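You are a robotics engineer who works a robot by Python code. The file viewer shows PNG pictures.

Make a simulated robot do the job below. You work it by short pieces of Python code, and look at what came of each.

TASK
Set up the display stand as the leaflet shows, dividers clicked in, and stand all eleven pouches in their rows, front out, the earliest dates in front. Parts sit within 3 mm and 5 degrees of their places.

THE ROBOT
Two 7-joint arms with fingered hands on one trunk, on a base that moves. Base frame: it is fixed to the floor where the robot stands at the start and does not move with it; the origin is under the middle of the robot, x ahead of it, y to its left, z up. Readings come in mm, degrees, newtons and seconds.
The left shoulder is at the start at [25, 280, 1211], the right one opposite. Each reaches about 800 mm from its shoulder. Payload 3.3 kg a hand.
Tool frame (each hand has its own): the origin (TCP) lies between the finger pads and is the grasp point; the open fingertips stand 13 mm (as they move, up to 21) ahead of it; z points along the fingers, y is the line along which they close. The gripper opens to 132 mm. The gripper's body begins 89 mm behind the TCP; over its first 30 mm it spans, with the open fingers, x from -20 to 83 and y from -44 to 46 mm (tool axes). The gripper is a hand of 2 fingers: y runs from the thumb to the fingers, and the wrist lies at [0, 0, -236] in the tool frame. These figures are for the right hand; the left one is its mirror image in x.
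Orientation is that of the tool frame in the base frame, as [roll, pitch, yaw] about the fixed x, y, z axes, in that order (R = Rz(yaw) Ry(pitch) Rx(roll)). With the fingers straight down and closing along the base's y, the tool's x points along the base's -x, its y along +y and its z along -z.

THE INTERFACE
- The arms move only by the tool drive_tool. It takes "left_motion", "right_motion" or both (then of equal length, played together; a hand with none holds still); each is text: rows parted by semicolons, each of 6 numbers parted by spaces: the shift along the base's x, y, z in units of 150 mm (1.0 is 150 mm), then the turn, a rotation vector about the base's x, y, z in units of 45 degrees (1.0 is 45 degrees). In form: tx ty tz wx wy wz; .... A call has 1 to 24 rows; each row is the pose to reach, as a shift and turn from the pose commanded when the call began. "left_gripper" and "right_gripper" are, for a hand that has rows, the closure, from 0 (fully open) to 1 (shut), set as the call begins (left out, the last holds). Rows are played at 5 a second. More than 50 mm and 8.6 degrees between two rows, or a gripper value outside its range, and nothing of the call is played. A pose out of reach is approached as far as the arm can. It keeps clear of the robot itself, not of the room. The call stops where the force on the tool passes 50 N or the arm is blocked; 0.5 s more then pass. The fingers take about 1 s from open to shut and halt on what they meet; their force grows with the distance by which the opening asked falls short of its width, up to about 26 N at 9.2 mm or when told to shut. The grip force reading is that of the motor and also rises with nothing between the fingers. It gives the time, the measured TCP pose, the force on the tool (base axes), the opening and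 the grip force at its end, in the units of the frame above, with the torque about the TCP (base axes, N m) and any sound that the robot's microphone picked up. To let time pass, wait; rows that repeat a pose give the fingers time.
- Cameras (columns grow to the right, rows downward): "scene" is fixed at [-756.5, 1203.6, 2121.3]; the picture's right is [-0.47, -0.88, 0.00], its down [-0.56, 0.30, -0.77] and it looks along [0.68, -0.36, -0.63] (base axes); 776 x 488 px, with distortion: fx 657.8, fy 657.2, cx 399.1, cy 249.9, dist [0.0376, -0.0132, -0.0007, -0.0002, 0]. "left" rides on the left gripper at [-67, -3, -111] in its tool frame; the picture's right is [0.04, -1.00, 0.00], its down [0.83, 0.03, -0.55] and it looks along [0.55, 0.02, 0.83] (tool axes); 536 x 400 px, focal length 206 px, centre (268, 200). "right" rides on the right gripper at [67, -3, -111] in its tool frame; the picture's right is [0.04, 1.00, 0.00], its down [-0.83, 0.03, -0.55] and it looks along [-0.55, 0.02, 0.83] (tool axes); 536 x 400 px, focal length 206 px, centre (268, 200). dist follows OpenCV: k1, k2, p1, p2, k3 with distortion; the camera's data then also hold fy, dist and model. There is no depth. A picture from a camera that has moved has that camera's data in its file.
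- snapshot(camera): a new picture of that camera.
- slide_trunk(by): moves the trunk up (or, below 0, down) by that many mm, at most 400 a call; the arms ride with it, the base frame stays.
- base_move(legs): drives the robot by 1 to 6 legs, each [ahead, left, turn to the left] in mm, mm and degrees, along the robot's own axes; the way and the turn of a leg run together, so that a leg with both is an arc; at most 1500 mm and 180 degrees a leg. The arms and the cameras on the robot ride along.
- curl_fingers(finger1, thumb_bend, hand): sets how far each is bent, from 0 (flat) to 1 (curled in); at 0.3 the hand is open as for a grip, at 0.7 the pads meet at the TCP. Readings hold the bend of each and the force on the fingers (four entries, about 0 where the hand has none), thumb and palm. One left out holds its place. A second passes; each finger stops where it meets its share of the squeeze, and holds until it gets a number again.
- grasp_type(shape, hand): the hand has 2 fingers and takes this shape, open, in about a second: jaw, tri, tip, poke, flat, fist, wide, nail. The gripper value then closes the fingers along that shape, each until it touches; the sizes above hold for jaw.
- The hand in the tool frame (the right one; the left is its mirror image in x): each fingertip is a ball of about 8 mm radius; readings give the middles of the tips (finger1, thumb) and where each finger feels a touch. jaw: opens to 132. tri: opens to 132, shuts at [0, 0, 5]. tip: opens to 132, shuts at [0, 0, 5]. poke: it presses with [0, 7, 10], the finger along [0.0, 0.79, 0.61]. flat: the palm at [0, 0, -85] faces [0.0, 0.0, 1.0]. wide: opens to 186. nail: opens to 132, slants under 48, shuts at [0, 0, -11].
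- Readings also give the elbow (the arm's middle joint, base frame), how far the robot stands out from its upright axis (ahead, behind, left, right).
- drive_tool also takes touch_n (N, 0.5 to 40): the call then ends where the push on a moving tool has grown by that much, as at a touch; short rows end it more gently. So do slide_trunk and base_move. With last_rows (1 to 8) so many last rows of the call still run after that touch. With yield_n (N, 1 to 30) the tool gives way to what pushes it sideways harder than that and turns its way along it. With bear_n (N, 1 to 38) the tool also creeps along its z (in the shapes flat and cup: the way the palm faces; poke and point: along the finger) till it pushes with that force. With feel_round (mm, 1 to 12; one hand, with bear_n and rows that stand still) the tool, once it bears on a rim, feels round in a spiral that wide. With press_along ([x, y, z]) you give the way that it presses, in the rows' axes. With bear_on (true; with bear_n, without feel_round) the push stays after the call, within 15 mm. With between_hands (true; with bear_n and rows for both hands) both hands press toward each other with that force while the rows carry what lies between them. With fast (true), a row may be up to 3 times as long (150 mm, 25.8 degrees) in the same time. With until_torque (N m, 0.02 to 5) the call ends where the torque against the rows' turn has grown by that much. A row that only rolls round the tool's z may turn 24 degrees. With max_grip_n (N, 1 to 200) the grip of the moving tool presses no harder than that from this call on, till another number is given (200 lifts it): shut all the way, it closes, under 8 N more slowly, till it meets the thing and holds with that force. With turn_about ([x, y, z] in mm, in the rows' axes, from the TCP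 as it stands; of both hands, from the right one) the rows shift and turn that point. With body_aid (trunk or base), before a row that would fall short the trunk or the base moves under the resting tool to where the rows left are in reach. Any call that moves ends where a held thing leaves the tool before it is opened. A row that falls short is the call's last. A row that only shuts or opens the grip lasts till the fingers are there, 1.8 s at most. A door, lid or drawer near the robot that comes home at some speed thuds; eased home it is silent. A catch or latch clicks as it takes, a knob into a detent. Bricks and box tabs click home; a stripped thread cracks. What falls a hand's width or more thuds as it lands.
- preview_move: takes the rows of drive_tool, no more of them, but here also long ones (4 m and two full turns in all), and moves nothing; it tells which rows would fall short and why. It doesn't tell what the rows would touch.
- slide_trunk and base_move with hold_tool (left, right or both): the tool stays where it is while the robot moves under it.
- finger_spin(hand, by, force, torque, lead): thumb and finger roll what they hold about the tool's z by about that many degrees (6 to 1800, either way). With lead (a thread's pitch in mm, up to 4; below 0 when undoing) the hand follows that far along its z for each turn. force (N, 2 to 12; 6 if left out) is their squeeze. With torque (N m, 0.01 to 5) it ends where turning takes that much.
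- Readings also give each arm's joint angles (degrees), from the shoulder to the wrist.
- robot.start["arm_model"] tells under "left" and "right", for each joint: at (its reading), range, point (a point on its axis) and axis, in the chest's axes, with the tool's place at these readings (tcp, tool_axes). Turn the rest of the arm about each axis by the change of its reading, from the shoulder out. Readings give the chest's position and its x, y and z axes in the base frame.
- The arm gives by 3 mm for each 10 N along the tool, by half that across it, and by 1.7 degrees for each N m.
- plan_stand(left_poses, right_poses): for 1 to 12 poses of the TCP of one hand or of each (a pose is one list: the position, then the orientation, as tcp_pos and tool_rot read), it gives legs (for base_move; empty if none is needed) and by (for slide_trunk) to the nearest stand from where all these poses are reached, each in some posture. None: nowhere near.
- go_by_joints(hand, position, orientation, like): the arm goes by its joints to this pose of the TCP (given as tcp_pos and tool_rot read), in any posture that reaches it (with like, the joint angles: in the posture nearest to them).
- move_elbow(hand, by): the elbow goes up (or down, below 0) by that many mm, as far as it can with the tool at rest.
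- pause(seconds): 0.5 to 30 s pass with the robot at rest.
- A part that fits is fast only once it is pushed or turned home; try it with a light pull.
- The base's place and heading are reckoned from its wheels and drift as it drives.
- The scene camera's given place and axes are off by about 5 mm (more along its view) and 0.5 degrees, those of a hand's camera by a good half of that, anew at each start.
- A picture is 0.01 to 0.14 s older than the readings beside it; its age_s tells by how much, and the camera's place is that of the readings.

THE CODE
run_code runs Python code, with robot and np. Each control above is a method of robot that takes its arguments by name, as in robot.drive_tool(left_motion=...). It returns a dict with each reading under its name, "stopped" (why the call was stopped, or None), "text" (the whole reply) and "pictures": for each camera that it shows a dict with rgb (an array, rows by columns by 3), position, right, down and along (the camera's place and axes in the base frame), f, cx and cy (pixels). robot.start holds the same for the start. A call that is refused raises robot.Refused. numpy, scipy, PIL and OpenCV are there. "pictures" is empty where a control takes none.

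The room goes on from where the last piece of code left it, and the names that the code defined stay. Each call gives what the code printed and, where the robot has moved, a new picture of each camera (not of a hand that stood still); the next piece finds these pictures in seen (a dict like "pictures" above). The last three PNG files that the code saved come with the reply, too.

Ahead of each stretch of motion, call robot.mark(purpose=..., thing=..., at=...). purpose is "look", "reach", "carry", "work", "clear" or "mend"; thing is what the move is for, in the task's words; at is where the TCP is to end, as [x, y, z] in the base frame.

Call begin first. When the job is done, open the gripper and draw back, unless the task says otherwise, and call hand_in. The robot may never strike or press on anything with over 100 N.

Request:
begin()

```text
The code runs in /workdir/runs/start0.
clock: 0.0
left_tcp_pos: [324.6, 345.3, 1167.2]
left_tool_rot: [-179.9, 0.0, -179.9]
left_ft_force: [1.2, 0.2, 0.0]
left_ft_torque: [0.01, -0.01, -0.03]
left_gripper_width: 131.6
left_finger_force: 0.0
left_shape: jaw
left_bend: [0.3, 0.3]
left_finger forces: [0.0, 0.1, 0.1, 0.0, 0.0, 0.0]
left_fingertips: [[-0.5, 73.4, 5.1], [-0.3, -75.2, 5.2]]
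left_joint angles: [-15.4, 146.6, 39.5, 105.9, -79.6, 53.1, -129.8]
left_elbow: [118.9, 425.3, 1446.3]
right_tcp_pos: [281.4, 31.8, 1186.8]
right_tool_rot: [-179.9, 0.0, -179.9]
right_ft_force: [-0.1, 0.0, 0.1]
right_ft_torque: [-0.02, -0.01, 0.01]
right_gripper_width: 132.0
right_finger_force: 0.0
right_shape: jaw
right_bend: [0.3, 0.3]
right_finger forces: [0.1, 0.0, 0.0, 0.0, 0.0, 0.0]
right_fingertips: [[-0.4, 73.5, 5.3], [0.4, -73.9, 5.4]]
right_joint angles: [155.0, -17.9, -107.5, 72.8, -69.8, 68.7, 93.7]
right_elbow: [152.7, -165.0, 1448.0]
trunk travel left (down, up): [-492.0, 269.0]
robot x, y, heading: [-2.9, 0.8, -0.2]
stands out: [416.0, 280.0, 503.0, 343.0]
chest position: [8.1, 1.0, 1210.8]
chest axes: [[0.9997, 0.0, -0.0242], [0.0, 1.0, -0.0018], [0.0242, 0.0018, 0.9997]]
at 0 s; pictures: scene, right, left
```

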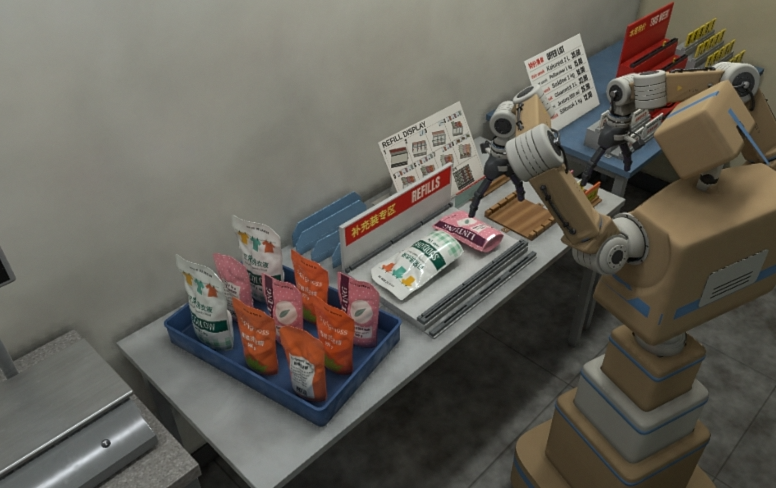

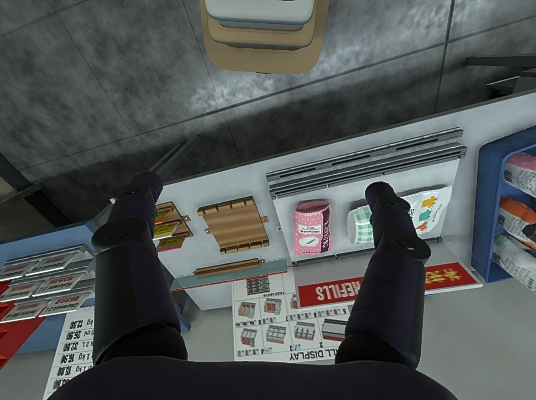

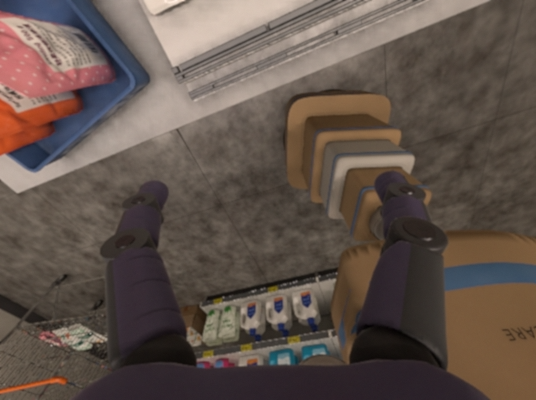

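```python
from PIL import Image
import cv2, os
print(robot.start.keys())
P=robot.start['pictures']
for k,v in P.items():
    print(k,{a:(b if a!='rgb' else b.shape) for a,b in v.items()})
def crop(im,box,s,name,rot=0):
    I=Image.fromarray(im).crop(box)
    I=I.resize((int(I.width*s),int(I.height*s)),Image.LANCZOS)
    if rot: I=I.rotate(rot,expand=True)
    I.save(name)
crop(P['scene']['rgb'],(330,80,630,350),4,'a.png')
crop(P['scene']['rgb'],(140,180,420,440),4,'b.png')
crop(P['right']['rgb'],(140,110,536,380),3.5,'c.png',180)
print(robot.start['arm_model'])
```

```text
dict_keys(['stopped', 'text', 'clock', 'left_tcp_pos', 'left_tool_rot', 'left_ft_force', 'left_ft_torque', 'left_gripper_width', 'left_finger_force', 'left_shape', 'left_bend', 'left_finger forces', 'left_fingertips', 'left_joint angles', 'left_elbow', 'right_tcp_pos', 'right_tool_rot', 'right_ft_force', 'right_ft_torque', 'right_gripper_width', 'right_finger_force', 'right_shape', 'right_bend', 'right_finger forces', 'right_fingertips', 'right_joint angles', 'right_elbow', 'trunk travel left (down, up)', 'robot x, y, heading', 'stands out', 'chest position', 'chest axes', 'pictures', 'arm_model'])
scene {'position': array([-756.5, 1203.6, 2121.3]), 'right': array([-0.4713, -0.882 ,  0.    ]), 'down': array([-0.5599,  0.2992, -0.7726]), 'along': array([ 0.6814, -0.3642, -0.6349]), 'f': 657.8, 'cx': 399.1, 'cy': 249.9, 'fy': 657.2, 'dist': array([ 0.0376, -0.0132, -0.0007, -0.0002,  0.    ]), 'model': 'radial', 'age_s': 0.078, 'rgb': (488, 776, 3)}
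right {'position': array([ 214.3,   28.9, 1297.4]), 'right': array([-0.0418,  0.9991, -0.0023]), 'down': array([0.8325, 0.0361, 0.5529]), 'along': array([ 0.5524,  0.0212, -0.8332]), 'f': 206.5, 'cx': 268.0, 'cy': 200.0, 'age_s': 0.081, 'rgb': (400, 536, 3)}
left {'position': array([ 392. ,  341.6, 1277.9]), 'right': array([-3.930e-02, -9.992e-01,  8.000e-04]), 'down': array([-0.8331,  0.0332,  0.552 ]), 'along': array([-0.5516,  0.0211, -0.8338]), 'f': 206.5, 'cx': 268.0, 'cy': 200.0, 'age_s': 0.074, 'rgb': (400, 536, 3)}
{'left': {'at': [-15.37, 146.56, 39.54, 105.93, -79.55, 53.09, -129.79], 'range': [[-66.0, 170.0], [-23.0, 147.0], [-147.0, 147.0], [2.0, 144.0], [-84.0, 84.0], [-115.0, 115.0], [-172.0, 172.0]], 'point': [[16.8, 211.9, 1.3], [16.8, 278.0, 1.4], [35.9, 326.0, 71.8], [104.2, 423.0, 240.0], [264.0, 302.8, 244.9], [308.5, 339.1, 203.6], [310.0, 339.3, 148.7]], 'axis': [[0.0, -1.0, -0.0018], [0.9649, 0.0005, -0.2625], [-0.219, -0.5496, -0.8062], [0.5027, 0.6446, -0.576], [-0.4401, -0.3826, -0.8123], [-0.6405, 0.7678, -0.0146], [-0.026, -0.0027, 0.9997]], 'slides': [False, False, False, False, False, False, False], 'tcp': [314.7, 339.8, -32.6], 'tool_axes': [[-0.9997, -0.001, -0.026], [-0.001, 1.0, 0.0026], [0.026, 0.0027, -0.9997]]}, 'right': {'at': [155.0, -17.86, -107.53, 72.75, -69.81, 68.72, 93.73], 'range': [[-66.0, 170.0], [-23.0, 147.0], [-147.0, 147.0], [2.0, 144.0], [-84.0, 84.0], [-115.0, 115.0], [-172.0, 172.0]], 'point': [[16.8, -216.4, 0.5], [16.8, -282.4, 0.4], [51.7, -255.8, 75.9], [137.5, -167.9, 241.0], [199.0, 22.4, 244.6], [265.4, 26.8, 220.6], [266.9, 27.0, 165.6]], 'axis': [[0.0, -1.0, -0.0018], [0.9074, 0.0008, -0.4203], [0.4, 0.3051, 0.8642], [-0.9041, 0.286, 0.3175], [0.3375, 0.0221, 0.9411], [-0.066, 0.9978, 0.0002], [0.0264, 0.002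, -0.9996]], 'slides': [False, False, False, False, False, False, False], 'tcp': [271.7, 27.3, -15.6], 'tool_axes': [[-0.9997, -0.0009, -0.0264], [-0.001, 1.0, 0.002], [0.0264, 0.002, -0.9996]]}}
at 0 s; pictures: a.png, b.png, c.png
```

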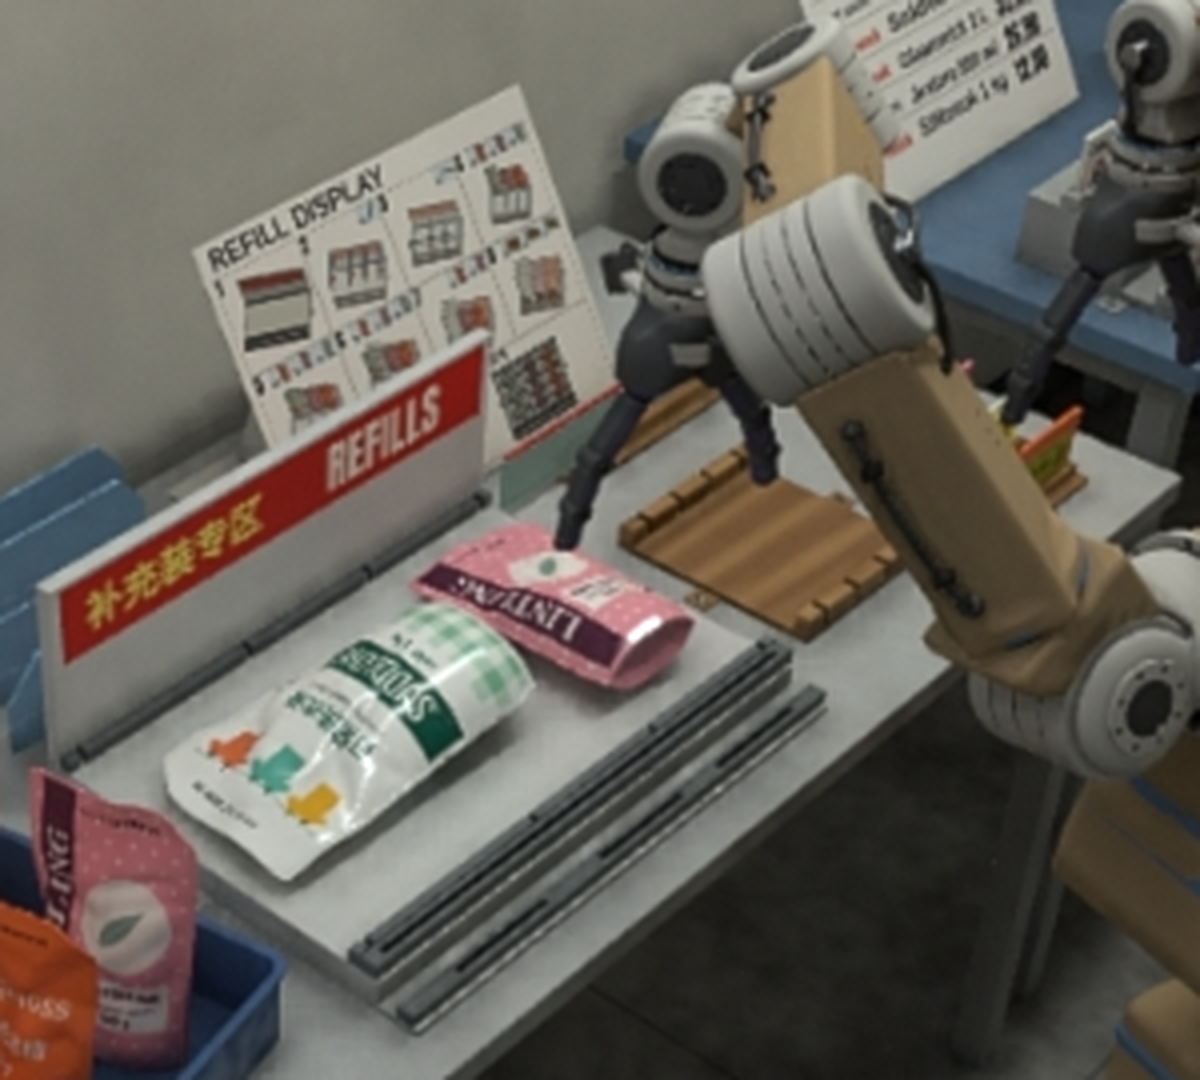

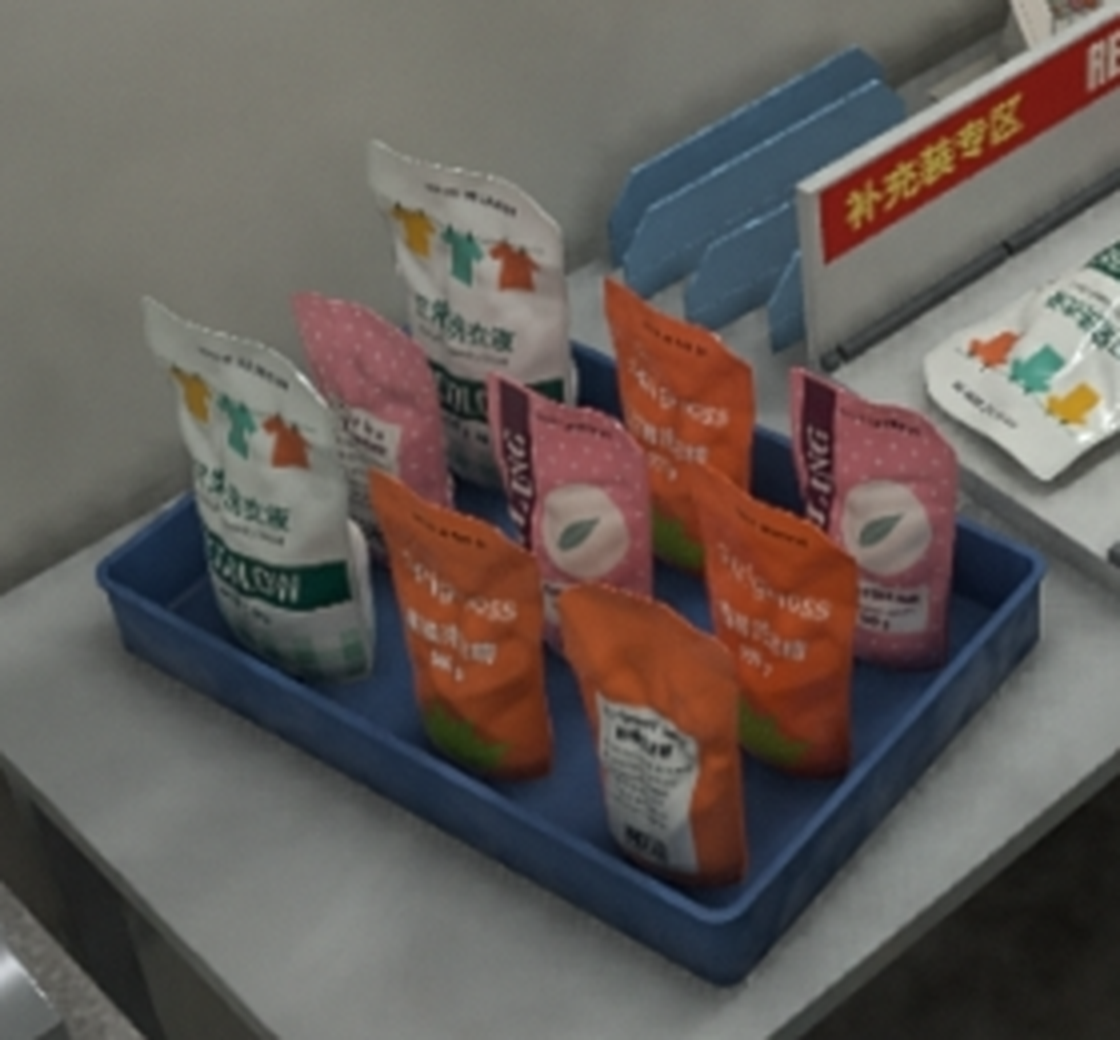

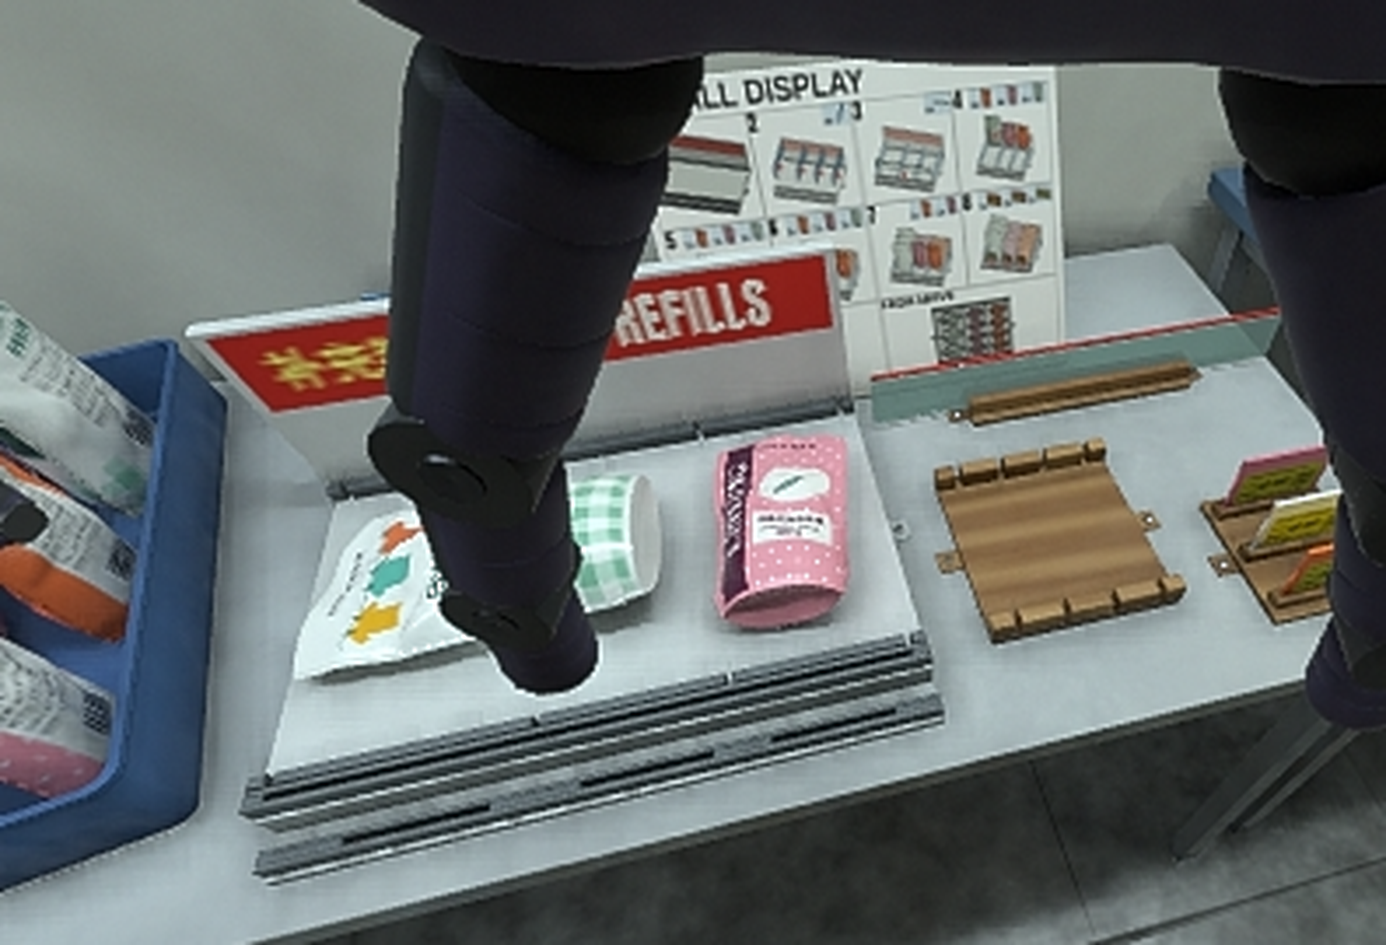

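```python
from scipy.spatial.transform import Rotation as Rot
np.set_printoptions(precision=1,suppress=True,linewidth=160)
def camR(c): return np.array([c['right'],c['down'],c['along']],float)
def Kof(c): return np.array([[c['f'],0,c['cx']],[0,c.get('fy',c['f']),c['cy']],[0,0,1.]])
def ray(c,uv):
    d=c.get('dist',None)
    if d is not None:
        n=cv2.undistortPoints(np.array([[uv]],float),Kof(c),np.array(d,float))[0,0]
    else: n=np.array([(uv[0]-c['cx'])/c['f'],(uv[1]-c['cy'])/c['f']])
    v=camR(c).T@np.array([n[0],n[1],1.]); return v/np.linalg.norm(v)
def proj(c,X):
    X=np.atleast_2d(np.array(X,float)); Y=(X-c['position'])@camR(c).T
    x=Y[:,0]/Y[:,2]; y=Y[:,1]/Y[:,2]
    d=c.get('dist',None)
    if d is not None:
        r2=x*x+y*y; k=1+d[0]*r2+d[1]*r2**2+d[4]*r2**3
        x,y=x*k+2*d[2]*x*y+d[3]*(r2+2*x*x), y*k+d[2]*(r2+2*y*y)+2*d[3]*x*y
    return np.stack([x*c['f']+c['cx'],y*c.get('fy',c['f'])+c['cy']],1)
def tri(*obs):
    A=np.zeros((3,3));b=np.zeros(3)
    for c,uv in obs:
        d=ray(c,uv);M=np.eye(3)-np.outer(d,d);A+=M;b+=M@c['position']
    X=np.linalg.solve(A,b)
    res=[np.linalg.norm(np.cross(X-c['position'],ray(c,uv))) for c,uv in obs]
    return X,np.round(res,1)
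def onz(c,uv,z):
    d=ray(c,uv); return c['position']+d*(z-c['position'][2])/d[2]
S0,R0,L0=P['scene'],P['right'],P['left']
A=lambda x,y:(330+x/4-.5,80+y/4-.5)
B=lambda x,y:(140+x/4-.5,180+y/4-.5)
C=lambda x,y:(536-x/3.5-.5,380-y/3.5-.5)
for n,a,c in [('hdr TL',A(40,590),C(190,327)),('hdr TR',A(486,333),C(835,247)),('leaf TR',A(520,85),C(1058,65)),('front rail L',A(352,955),C(250,780)),('front rail R',A(772,640),C(920,632)),
  ('tag rail L',A(400,1012),C(258,852)),('tag rail R',A(820,686),C(938,692)),('back rail L',A(65,762),C(333,487)),('back rail R',A(485,495),C(850,400)),('rack near L',A(808,637),C(995,642)),('table far R',A(600,228),C(1172,245)),('tray corner',B(1045,565),C(130,770))]:
    print(n,tri((S0,a),(R0,c)))
```

```text
hdr TL (array([691.4, 631.4, 949.1]), array([9.1, 9.1]))
hdr TR (array([848.7, 147. , 940.4]), array([7.4, 7.4]))
leaf TR (array([1127.8,  -60. ,  990.9]), array([2.7, 2.7]))
front rail L (array([388.1, 537.3, 789.3]), array([6.8, 6.8]))
front rail R (array([545. ,  54. , 782.4]), array([5.5, 5.5]))
tag rail L (array([342.8, 523.9, 766.1]), array([6.8, 6.8]))
tag rail R (array([500.5,  36.3, 758.8]), array([5.9, 5.9]))
back rail L (array([680.2, 626.7, 786.6]), array([8.8, 8.8]))
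back rail R (array([838.1, 147. , 779.7]), array([8.1, 8.1]))
rack near L (array([570.5, -11.6, 738.8]), array([1.2, 1.2]))
table far R (array([1267.7, -267.5,  722.6]), array([10.2, 10.2]))
tray corner (array([380.5, 596.2, 816.4]), array([8.4, 8.4]))
at 0 s; pictures: none, as the robot has not moved
```

```python
crop(S0['rgb'],(480,200,776,488),3.5,'a.png')
crop(L0['rgb'],(0,0,536,400),2.5,'b.png')
crop(S0['rgb'],(270,170,400,290),9,'c.png')
th=np.radians(18.0); U=np.array([np.cos(th),np.sin(th),0]);V=np.array([-np.sin(th),np.cos(th),0])
def uv(X): X=np.array(X);return np.array([X@U,X@V,X[2]])
for n,p in [('table near L',(262,488)),('table far L',(118,343)),('table near R',(625,201)),('table edge',(400,370))]:
    print(n,uv(onz(S0,p,735)))
for z in (860,880,900):
  for n,p in [('d1 TL',B(632,170)),('d1 TR',B(858,47)),('d2 TL',B(652,205)),('d2 TR',B(876,80)),('d3 TL',B(712,245))]:
    print(z,n,uv(onz(S0,p,z)))
for n,p in [('d1 BL',B(615,268)),('d2 BL',B(628,295)),('d3 BL',B(688,325)),('d4 BL',B(772,350))]:
    print(n,uv(onz(S0,p,750)))
for p in [(170,130),(18,192),(480,0)]: print('L edge',uv(onz(L0,p,735)))
for p in [(170,182),(536,92)]: print('R edge',uv(onz(R0,p,735)))
```

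```text
table near L [ 451.3 1001.4  735. ]
table far L [1105.3 1008.7  735. ]
table near R [ 424.2 -608.   735. ]
table edge [463.9 531.  735. ]
860 d1 TL [1046.2  395.3  860. ]
860 d1 TR [1043.3  152.3  860. ]
860 d2 TL [999.5 413.5 860. ]
860 d2 TR [997.  175.1 860. ]
860 d3 TL [927.5 413.8 860. ]
880 d1 TL [1024.1  410.8  880. ]
880 d1 TR [1021.2  171.7  880. ]
880 d2 TL [978.2 428.8 880. ]
880 d2 TR [975.7 194.2 880. ]
880 d3 TL [907.3 429.1 880. ]
900 d1 TL [1002.   426.4  900. ]
900 d1 TR [999.2 191.2 900. ]
900 d2 TL [956.8 444.1 900. ]
900 d2 TR [954.4 213.2 900. ]
900 d3 TL [887.1 444.4 900. ]
d1 BL [1073.1  405.   750. ]
d2 BL [1038.2  419.9  750. ]
d3 BL [974.  410.6 750. ]
d4 BL [902.3 384.3 750. ]
L edge [431.2 489.6 735. ]
L edge [ 434.8 1037.7  735. ]
L edge [ 432.3 -214.1  735. ]
R edge [ 426.3 -414.5  735. ]
R edge [443.2 569.  735. ]
at 0 s; pictures: a.png, b.png, c.png
```

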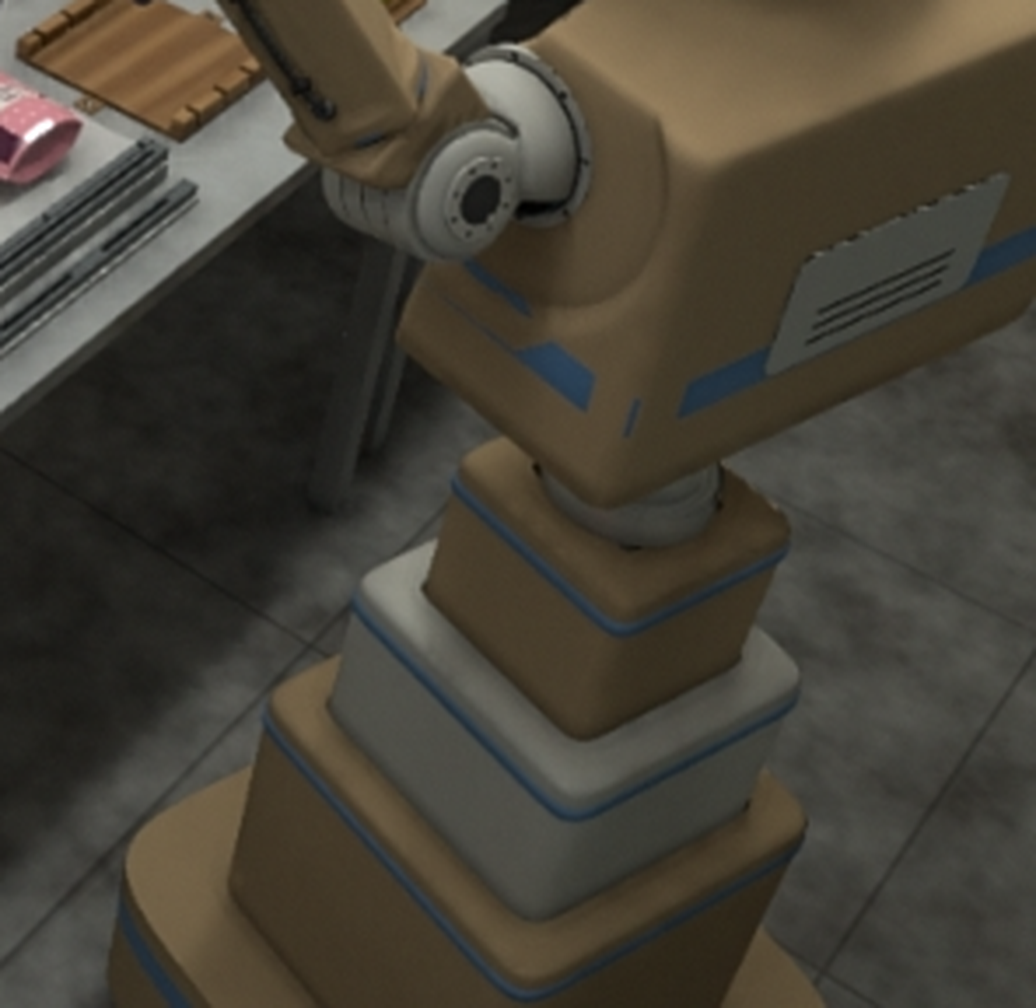

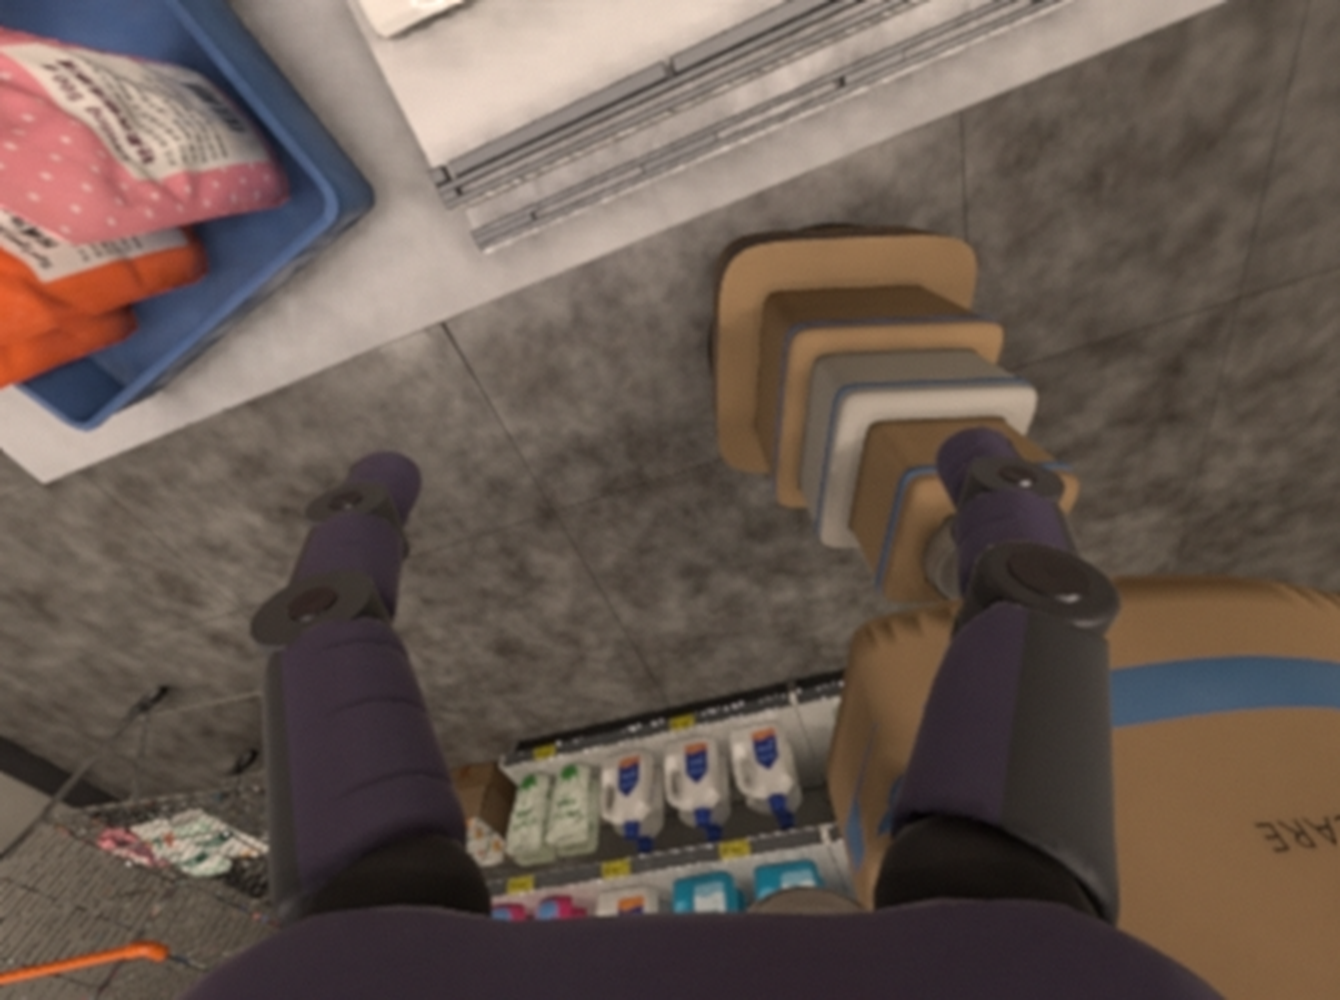

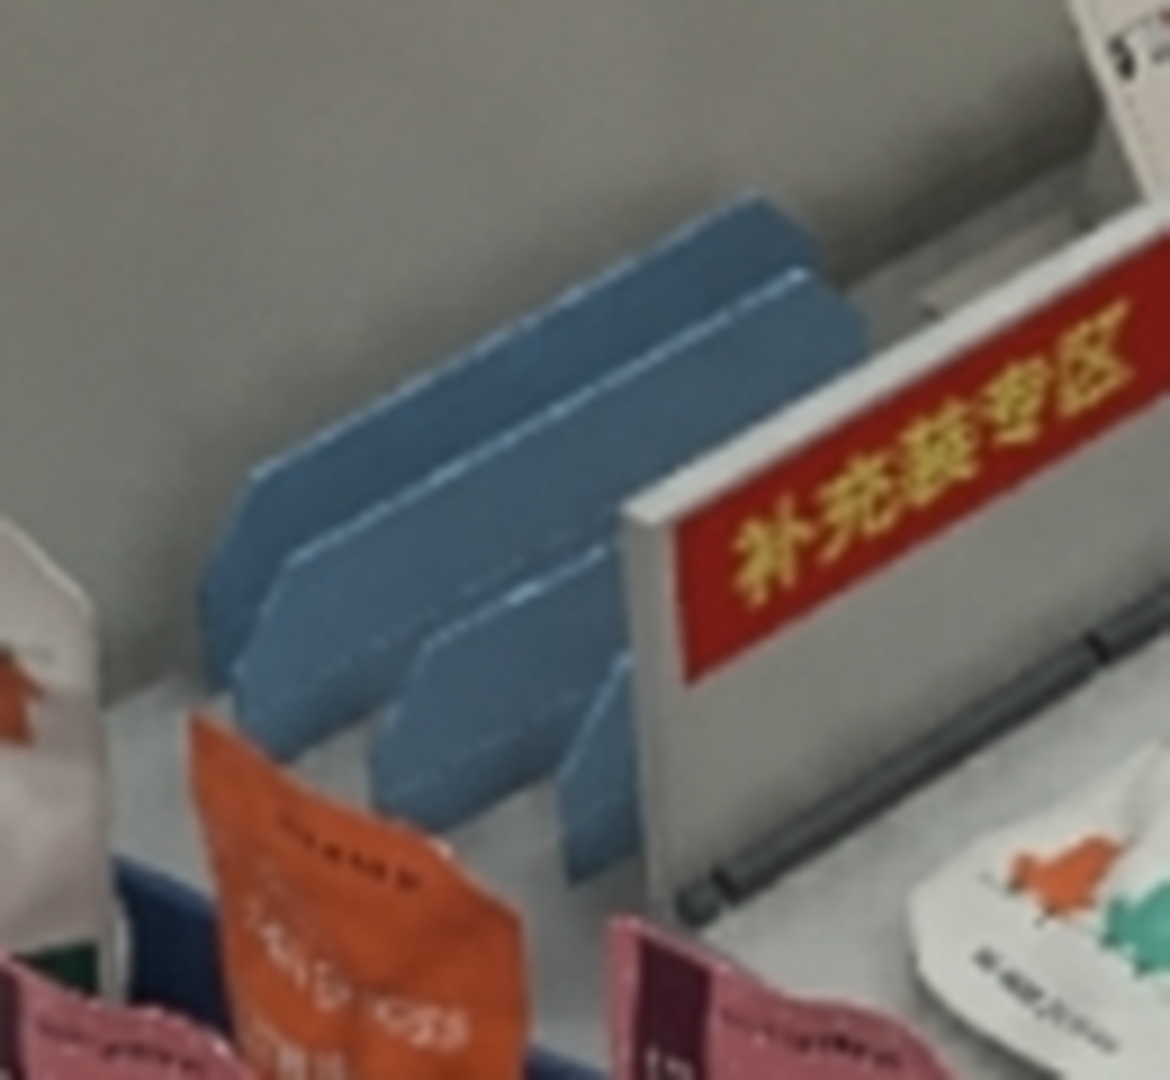

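```python
A2=lambda x,y:(480+x/3.5-.5,200+y/3.5-.5); L2=lambda x,y:(x/2.5-.5,y/2.5-.5)
for n,s,l in [('top',(455,485),(905,472)),('grey',(357,605),(838,390)),('tan2',(268,718),(790,330)),('base',(130,850),(735,255)),('chest',(400,335),(860,635))]:
    print(n,tri((S0,A2(*s)),(L0,L2(*l))))
def T2B(u,v,z): return u*U+v*V+np.array([0,0,z])
for u in (700,850,950,1050):
    p=T2B(u,260,850)
    for yaw in (198,108,288):
        r=robot.plan_stand(right_poses=[list(p)+[180,0,yaw]])
        print(u,yaw,r['text'] if isinstance(r,dict) else r)
```

```text
top (array([ 83.1,  87.1, 763.8]), array([2.8, 2.8]))
grey (array([118.1, 122.3, 598.8]), array([0.9, 0.9]))
tan2 (array([153.5, 157.1, 425.3]), array([0.2, 0.2]))
base (array([229.9, 220.3, 167.9]), array([2.1, 2.1]))
chest (array([ 71.5, 207. , 991.9]), array([4.1, 4.1]))
700 198 legs: [[150.0, 375.0, 0.0], [0.0, 0.0, 30.0]]
by: 0.0
700 108 legs: [[150.0, 375.0, 0.0], [0.0, 0.0, 30.0]]
by: 0.0
700 288 legs: [[150.0, 375.0, 0.0], [0.0, 0.0, 30.0]]
by: 0.0
850 198 legs: [[225.0, 450.0, 0.0], [0.0, 0.0, 30.0]]
by: -200.0
850 108 legs: [[225.0, 450.0, 0.0], [0.0, 0.0, 30.0]]
by: -200.0
850 288 legs: [[225.0, 450.0, 0.0], [0.0, 0.0, 30.0]]
by: -200.0
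950 198 legs: [[225.0, 225.0, 0.0], [0.0, 0.0, 90.0]]
by: 0.0
950 108 legs: [[225.0, 225.0, 0.0], [0.0, 0.0, 90.0]]
by: 0.0
950 288 legs: [[225.0, 225.0, 0.0], [0.0, 0.0, 90.0]]
by: 0.0
1050 198 legs: [[225.0, 375.0, 0.0], [0.0, 0.0, 90.0]]
by: -200.0
1050 108 legs: [[225.0, 375.0, 0.0], [0.0, 0.0, 90.0]]
by: -200.0
1050 288 legs: [[225.0, 375.0, 0.0], [0.0, 0.0, 90.0]]
by: -200.0
at 0 s; pictures: scene
```

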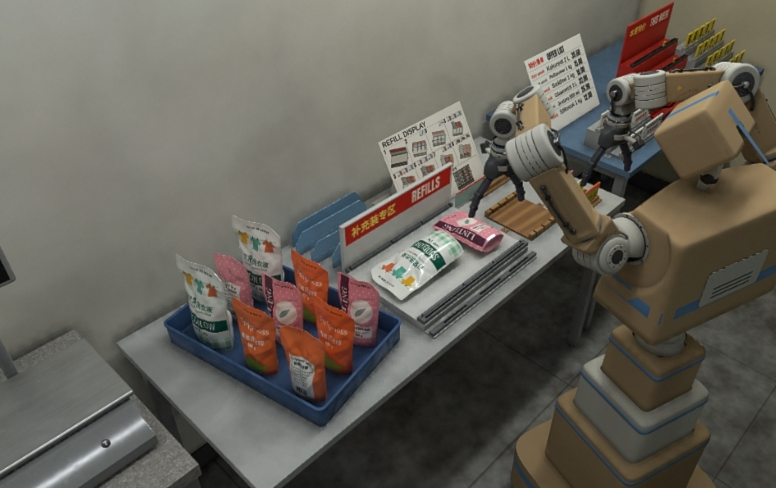

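```python
print('tray',uv(tri((S0,B(715,920)),(L0,L2(85,425)))[0]),uv(tri((S0,B(1045,565)),(L0,L2(328,210)))[0]))
for n,p in [('far L',B(100,575)),('near L',B(715,920)),('near R',B(1045,565))]: print(n,uv(onz(S0,p,805)))
for n,p in [('W1',B(290,675)),('O1',B(490,772)),('O2b',B(680,878)),('O3',B(795,770)),('P1',B(890,665)),('O4',B(690,565)),('W2',B(490,485))]: print(n,uv(onz(S0,p,742)))
for n,p,z in [('fence top L',C(872,378),820),('fence top R',C(1278,313),820),('fence holder L',C(965,420),735),('fence holder R',C(1200,380),735),('tag holder',C(1270,625),735),('tag holder',C(1200,510),735),('rack',C(990,643),735),('rack',C(1185,603),735),('rack',C(937,490),735),('leaf BR',C(1063,345),760)]:
    print(n,uv(onz(R0,p,z)))
print(uv(tri((S0,A(503,460)),(R0,C(872,378)))[0]),uv(tri((S0,A(500,512)),(R0,C(873,423)))[0]))
AM=robot.start['arm_model']
def fk_chest(side,q):
    m=AM[side]; Rm=np.eye(3); t=np.zeros(3); pts=[]
    for i in range(7):
        p=np.array(m['point'][i]);a=np.array(m['axis'][i]);a=a/np.linalg.norm(a)
        pts.append(Rm@p+t)
        Ri=Rot.from_rotvec(a*np.radians(q[i]-m['at'][i])).as_matrix()
        t=Rm@(p-Ri@p)+t; Rm=Rm@Ri
    return Rm@np.array(m['tcp'])+t, Rm@np.array(m['tool_axes']).T, np.array(pts)
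st=robot.start
for s in ('left','right'):
    p,Rm,pts=fk_chest(s,st[s+'_joint angles']); Cx=np.array(st['chest axes']).T
    print(Cx@p+st['chest position'],st[s+'_tcp_pos'],Cx@pts[3]+st['chest position'],st[s+'_elbow'])
    for q4 in (2,30,60,90,144):
        p,Rm,pts=fk_chest(s,[0,0,0,q4,0,0,0]); print(q4,p,pts[3],pts[5],np.linalg.norm(pts[5]-pts[1]))
    print(Rm)
```

```text
tray [472.3 807.5 820.9] [535.2 459.2 824.4]
far L [1008.2  903.5  805. ]
near L [480.6 800.3 805. ]
near R [543.7 444.9 805. ]
W1 [892.  841.1 742. ]
O1 [721.3 798.  742. ]
O2b [561.7 766.8 742. ]
O3 [574.8 655.4 742. ]
P1 [597.2 546.  742. ]
O4 [773.1 579.5 742. ]
W2 [946.1 629.1 742. ]
fence top L [ 832.8 -144.4  820. ]
fence top R [ 822.6 -606.8  820. ]
fence holder L [ 840.9 -250.   735. ]
fence holder R [ 833.9 -545.2  735. ]
tag holder [ 491.6 -442.9  735. ]
tag holder [ 641.1 -446.9  735. ]
rack [ 542.8 -183.7  735. ]
rack [ 536.  -377.5  735. ]
rack [ 742.5 -188.9  735. ]
leaf BR [ 910.  -393.6  760. ]
[ 844.9 -145.4  802. ] [ 841.8 -142.2  746.9]
[ 321.8  341.  1169.9] [324.6, 345.3, 1167.2] [ 118.2  424.3 1447.5] [118.9, 425.3, 1446.3]
2 [  36.5  279.5 -795.4] [  45.8  278.5 -289.7] [  27.7  279.  -559.3] 560.837942591261
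30 [ 275.   279.4 -740.6] [  45.8  278.5 -289.7] [ 156.4  279.  -536.3] 555.5139614995138
60 [ 469.8  279.  -565.6] [  45.8  278.5 -289.7] [ 264.9  278.8 -448. ] 513.2978091825272
90 [ 550.9  278.6 -316.7] [  45.8  278.5 -289.7] [ 314.6  278.6 -317.3] 436.1835226126234
144 [364.6 277.8 103. ] [  45.8  278.5 -289.7] [226.1 278.2 -88.4] 227.7785442644599
[[ 0.  -0.8  0.6]
 [ 1.  -0.  -0. ]
 [ 0.   0.6  0.8]]
[ 279.1   28.3 1188.2] [281.4, 31.8, 1186.8] [ 151.3 -166.3 1448.6] [152.7, -165.0, 1448.0]
2 [  36.5 -281.1 -796.5] [  45.9 -281.9 -290.7] [  27.8 -281.4 -560.3] 560.8012880175006
30 [ 275.  -281.2 -741.7] [  45.9 -281.9 -290.7] [ 156.5 -281.5 -537.3] 555.4982776400318
60 [ 469.8 -281.6 -566.7] [  45.9 -281.9 -290.7] [ 264.9 -281.6 -449. ] 513.3053561049143
90 [ 551.  -282.  -317.8] [  45.9 -281.9 -290.7] [ 314.7 -281.9 -318.3] 436.21346009145003
144 [ 364.7 -282.7  102. ] [  45.9 -281.9 -290.7] [ 226.2 -282.3  -89.4] 227.84069329947624
[[ 0.  -0.8  0.6]
 [ 1.  -0.  -0. ]
 [ 0.   0.6  0.8]]
at 0 s; pictures: none, as the robot has not moved
```

```python
from scipy.spatial.transform import Slerp
import pickle,time
last=dict(robot.start)
TF={'th':18.0,'o':np.zeros(3)}     # table frame in the (odometry) base frame
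def RT(): return Rot.from_euler('z',TF['th'],degrees=True).as_matrix()
def T2B(p): return RT()@np.array(p,float)+TF['o']
def B2T(p): return RT().T@(np.array(p,float)-TF['o'])
def upd(r):
    global last
    if isinstance(r,dict) and 'left_tcp_pos' in r: last=r
    return r
def pose(side):
    return B2T(last[side+'_tcp_pos']), RT().T@Rot.from_euler('xyz',last[side+'_tool_rot'],degrees=True).as_matrix()
def RZX(z,x):
    z=np.array(z,float);z/=np.linalg.norm(z);x=np.array(x,float);x-=z*(x@z);x/=np.linalg.norm(x)
    return np.stack([x,np.cross(z,x),z],1)
def Rax(ax,deg): 
    ax=np.array(ax,float);return Rot.from_rotvec(ax/np.linalg.norm(ax)*np.radians(deg)).as_matrix()
def down(az,tilt=0):
    # fingers down, tool x at azimuth az (table frame); tilt>0 swings the fingers toward -x
    x=np.array([np.cos(np.radians(az)),np.sin(np.radians(az)),0]);R=RZX([0,0,-1],x)
    return R@Rax([0,1,0],-tilt)
def camT(c):
    d=dict(c);d['position']=B2T(c['position'])
    for k in('right','down','along'): d[k]=RT().T@np.array(c[k])
    return d
def dense(p0,R0,wps,blend=40):
    ps=[np.array(p0,float)];Rs=[R0]
    for p,R in wps:
        ps.append(ps[-1] if p is None else np.array(p,float));Rs.append(Rs[-1] if R is None else R)
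    PP=[ps[0]];QQ=[Rot.from_matrix(Rs[0]).as_quat()]
    for i in range(len(ps)-1):
        rv=Rot.from_matrix(Rs[i+1]@Rs[i].T).as_rotvec()
        L=max(np.linalg.norm(ps[i+1]-ps[i]),np.degrees(np.linalg.norm(rv))*5.8,1e-3);n=max(1,int(np.ceil(L/1.0)))
        for k in range(1,n+1):
            PP.append(ps[i]+(ps[i+1]-ps[i])*k/n)
            q=(Rot.from_rotvec(rv*k/n)*Rot.from_matrix(Rs[i])).as_quat()
            QQ.append(q if q@QQ[-1]>0 else -q)
    PP=np.array(PP);QQ=np.array(QQ);N=len(PP)
    if blend>0 and len(wps)>1:
        P2=PP.copy();Q2=QQ.copy()
        for i in range(N):
            w=int(min(blend,i,N-1-i));P2[i]=PP[i-w:i+w+1].mean(0);Q2[i]=QQ[i-w:i+w+1].mean(0)
        PP,QQ=P2,Q2/np.linalg.norm(Q2,axis=1)[:,None]
    return PP,QQ
def sample(PP,QQ,step=44,n=None,ease=True):
    dp=np.linalg.norm(np.diff(PP,axis=0),axis=1);da=np.degrees((Rot.from_quat(QQ[1:])*Rot.from_quat(QQ[:-1]).inv()).magnitude())*5.9
    s=np.r_[0,np.cumsum(np.maximum(np.maximum(dp,da),1e-6))];L=s[-1]
    def prof(n):
        w=np.ones(n)
        if ease and n>=4: w[0]=.6;w[-1]=.35;w[-2]=.75
        return np.cumsum(w)/w.sum(),1/w.sum()
    if n is None:
        n=1
        while prof(n)[1]*L>step: n+=1
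    t=prof(n)[0]*L
    Pn=np.stack([np.interp(t,s,PP[:,k]) for k in range(3)],1);Qn=np.stack([np.interp(t,s,QQ[:,k]) for k in range(4)],1)
    return Pn,Rot.from_quat(Qn).as_matrix()
def rowtext(p0,R0,Pn,Rn):
    out=[];prev=np.zeros(3)
    for p,R in zip(Pn,Rn):
        rv=Rot.from_matrix(R@R0.T).as_rotvec();a=np.linalg.norm(rv)
        if a>1e-6:
            alt=rv*(1-2*np.pi/a)
            if np.linalg.norm(alt-prev)<np.linalg.norm(rv-prev): rv=alt
        prev=rv
        out.append(' '.join('%.5f'%x for x in np.r_[RT()@(p-p0)/150,RT()@np.degrees(rv)/45]))
    return '; '.join(out)
def show(r=None,sides=('left','right')):
    r=r or last
    print('t',r.get('clock'),'stopped:',r.get('stopped'),{k:v for k,v in r.items() if 'sound' in k or 'hear' in k})
    for s in sides:
        p,R=pose(s)
        print(s,'p',p,'z',np.round(R[:,2],3).tolist(),'x',np.round(R[:,0],3).tolist(),'F',RT().T@np.array(r[s+'_ft_force']),'M',np.round(RT().T@np.array(r[s+'_ft_torque']),2).tolist(),'w',r[s+'_gripper_width'],'gf',r[s+'_finger_force'],'\n   q',r[s+'_joint angles'],'elbow',B2T(r[s+'_elbow']))
def extra(r):
    known=('left_','right_','clock','trunk travel','robot x','stands out','chest ')
    for l in r['text'].split('\n'):
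        if l.strip() and not l.startswith(known): print('  >>',l)
def plan(side,wps,step=44,blend=40,n=None,ease=True):
    p0,R0=pose(side);PP,QQ=dense(p0,R0,wps,blend);Pn,Rn=sample(PP,QQ,step,n,ease);return p0,R0,Pn,Rn
def prev(side,wps,step=44,blend=40):
    p0,R0,Pn,Rn=plan(side,wps,step,blend)
    if len(Pn)>24: print('rows',len(Pn));p0,R0,Pn,Rn=plan(side,wps,step,blend,24)
    r=robot.preview_move(**{side+'_motion':rowtext(p0,R0,Pn,Rn)});print(len(Pn),'rows:',r['text']);return r
def go(side,wps,grip=None,step=44,blend=40,hold=0,ease=True,quiet=False,**kw):
    p0,R0,Pn,Rn=plan(side,wps,step,blend,None,ease)
    if 24<len(Pn)+hold<=26 and step>=44: p0,R0,Pn,Rn=plan(side,wps,48,blend,None,ease)
    Pn=list(Pn)+[Pn[-1]]*hold;Rn=list(Rn)+[Rn[-1]]*hold
    k=int(np.ceil(len(Pn)/24));m=int(np.ceil(len(Pn)/k))
    for i in range(0,len(Pn),m):
        p0,R0=pose(side);a={side+'_motion':rowtext(p0,R0,Pn[i:i+m],Rn[i:i+m])}
        if grip is not None and i==0: a[side+'_gripper']=float(grip)
        r=upd(robot.drive_tool(**a,**kw));extra(r)
        if r['stopped']: break
    if not quiet: show(r,(side,))
    return r
def mark(purpose,thing,p): robot.mark(purpose=purpose,thing=thing,at=[float(round(x,1)) for x in T2B(p)])
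def basepose():
    x,y,h=last['robot x, y, heading'];p=B2T([x,y,0]);return np.array([p[0],p[1],h-TF['th']])
def leg_to(u,v,h,frm=None):
    b=basepose() if frm is None else frm;dth=np.radians(h-b[2]);a=np.radians(b[2])+dth/2
    d=np.array([u-b[0],v-b[1]]);k=1 if abs(dth)<1e-4 else (dth/2)/np.sin(dth/2)
    return [float(k*(d[0]*np.cos(a)+d[1]*np.sin(a))),float(k*(-d[0]*np.sin(a)+d[1]*np.cos(a))),float(h-b[2])]
SH={}
def snap(cam,name=None):
    r=robot.snapshot(camera=cam);c=r['pictures'][cam];c=dict(c);c['raw']={k:np.array(c[k]) for k in('position','right','down','along')}
    c=camT(c)
    if cam!='scene': c['tool']=pose(cam)
    c['cam']=cam
    if name: SH[name]=c
    return c
SH['S0']=camT(S0);SH['R0']=camT(R0);SH['L0']=camT(L0)
print(basepose(),leg_to(280,100,0))
mark('reach','display stand and leaflet',[565,130,1187])
r=upd(robot.base_move(legs=[leg_to(280,100,0)]));extra(r);show(r);print(basepose())
```

```text
[ -2.5   1.7 -18.2] [264.5120416464639, 142.38447373417125, 18.2]
t 2.3 stopped: None {}
left p [ 609.5  438.7 1167.2] z [-0.002, -0.002, -1.0] x [-1.0, 0.005, 0.002] F [ 0.5 -0.6  0.4] M [-0.02, 0.03, 0.0] w 131.6 gf 0.0 
   q [-15.0, 146.5, 39.8, 106.3, -79.7, 53.3, -129.5] elbow [ 400.8  521.4 1445.4]
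right p [ 565.9  126.3 1185.9] z [-0.002, -0.003, -1.0] x [-1.0, 0.005, 0.002] F [-0.6 -0.4 -1. ] M [-0.03, 0.05, -0.01] w 132.0 gf 0.0 
   q [155.1, -17.5, -107.0, 73.3, -70.1, 68.5, 93.9] elbow [ 433.4  -71.8 1449.1]
[284.   95.6  -0.4]
at 2 s; pictures: scene, right, left
```

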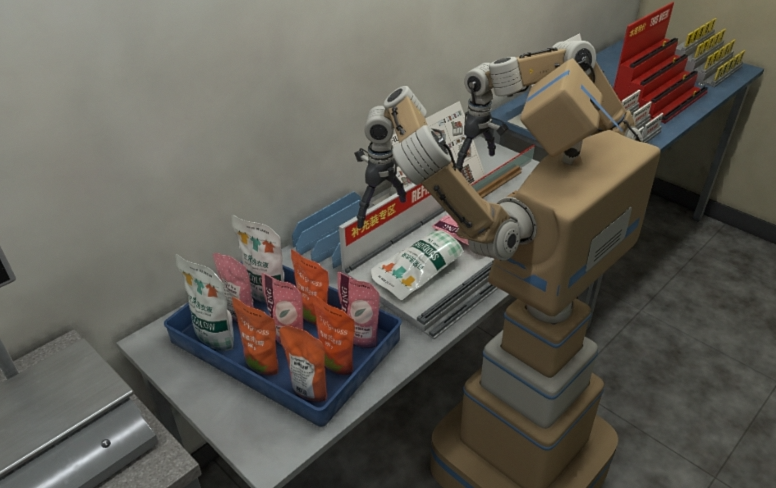

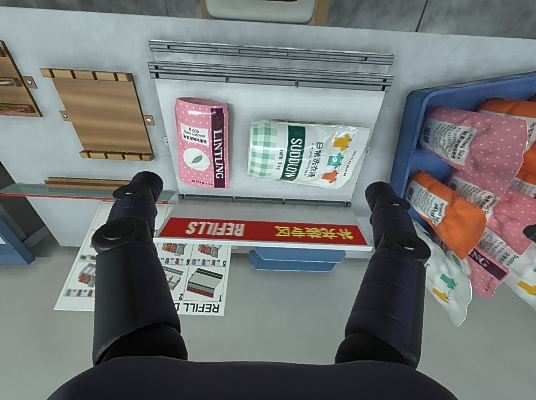

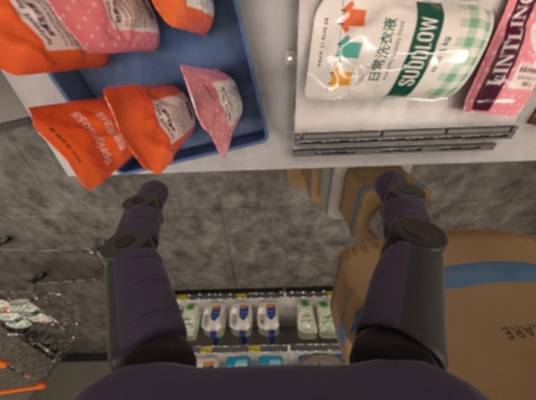

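```python
R1=snap('right','R1');L1=snap('left','L1');S1=snap('scene','S1')
S0=SH['S0'];R0c=SH['R0'];L0=SH['L0']
print(tri((R1,(54,309)),(R0c,C(1058,65))), onz(R1,(223,316),990))
CAM={'right':np.array([67,-3,-111.]),'left':np.array([-67,-3,-111.])}
Rl=down(180,40);pl=np.array([785,-195,1010])-Rl@CAM['right'];print(pl)
prev('right',[((700,-60,1130),down(180,15)),(pl,Rl)])
```

```text
(array([1037.4, -400.8, 1006.9]), array([7.4, 7.4])) [1100.    16.8  990. ]
[ 907.7 -192.   968. ]
14 rows: every row is in reach
right fingertips at the last pose, as now bent (base frame): [[900.0, 167.0, 966.0], [946.0, 26.0, 966.0]]
at 2 s; pictures: scene
```

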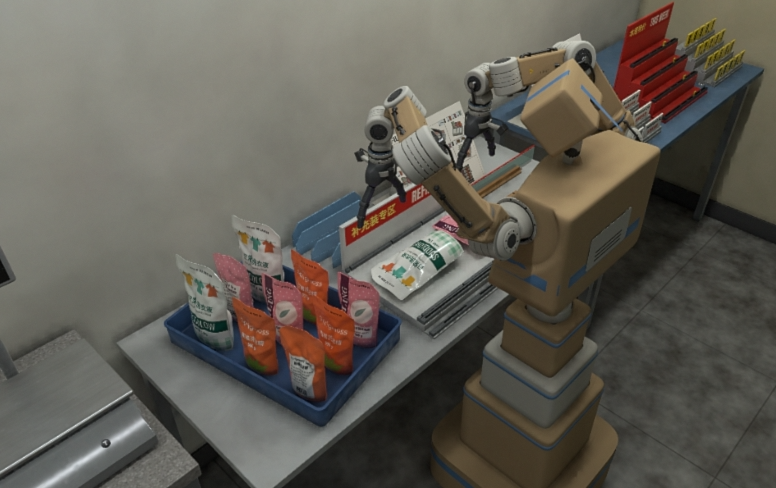

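```python
mark('look','leaflet',pl)
r=go('right',[((700,-60,1130),down(180,15)),(pl,Rl)])
def avg(cam,name,n=4):
    cs=[snap(cam) for _ in range(n)];c=cs[-1];c['rgb']=np.mean([x['rgb'].astype(float) for x in cs],0).round().astype(np.uint8);SH[name]=c;return c
R2=avg('right','R2')
crop(R2['rgb'],(60,60,476,360),3.4,'a.png',180)
```

```text
>> right joints allow a turn about the tool's z of: [340.0, -230.0]
t 6.2 stopped: None {}
right p [ 904.7 -191.   971. ] z [0.643, 0.002, -0.766] x [-0.766, 0.001, -0.643] F [ 0.2 -0.8  0.1] M [-0.05, 0.01, 0.0] w 132.0 gf 0.1 
   q [109.1, 30.6, -122.9, 82.3, -43.3, -13.4, 51.6] elbow [ 559.  -314.5 1274.1]
at 6 s; pictures: scene, right, a.png
```

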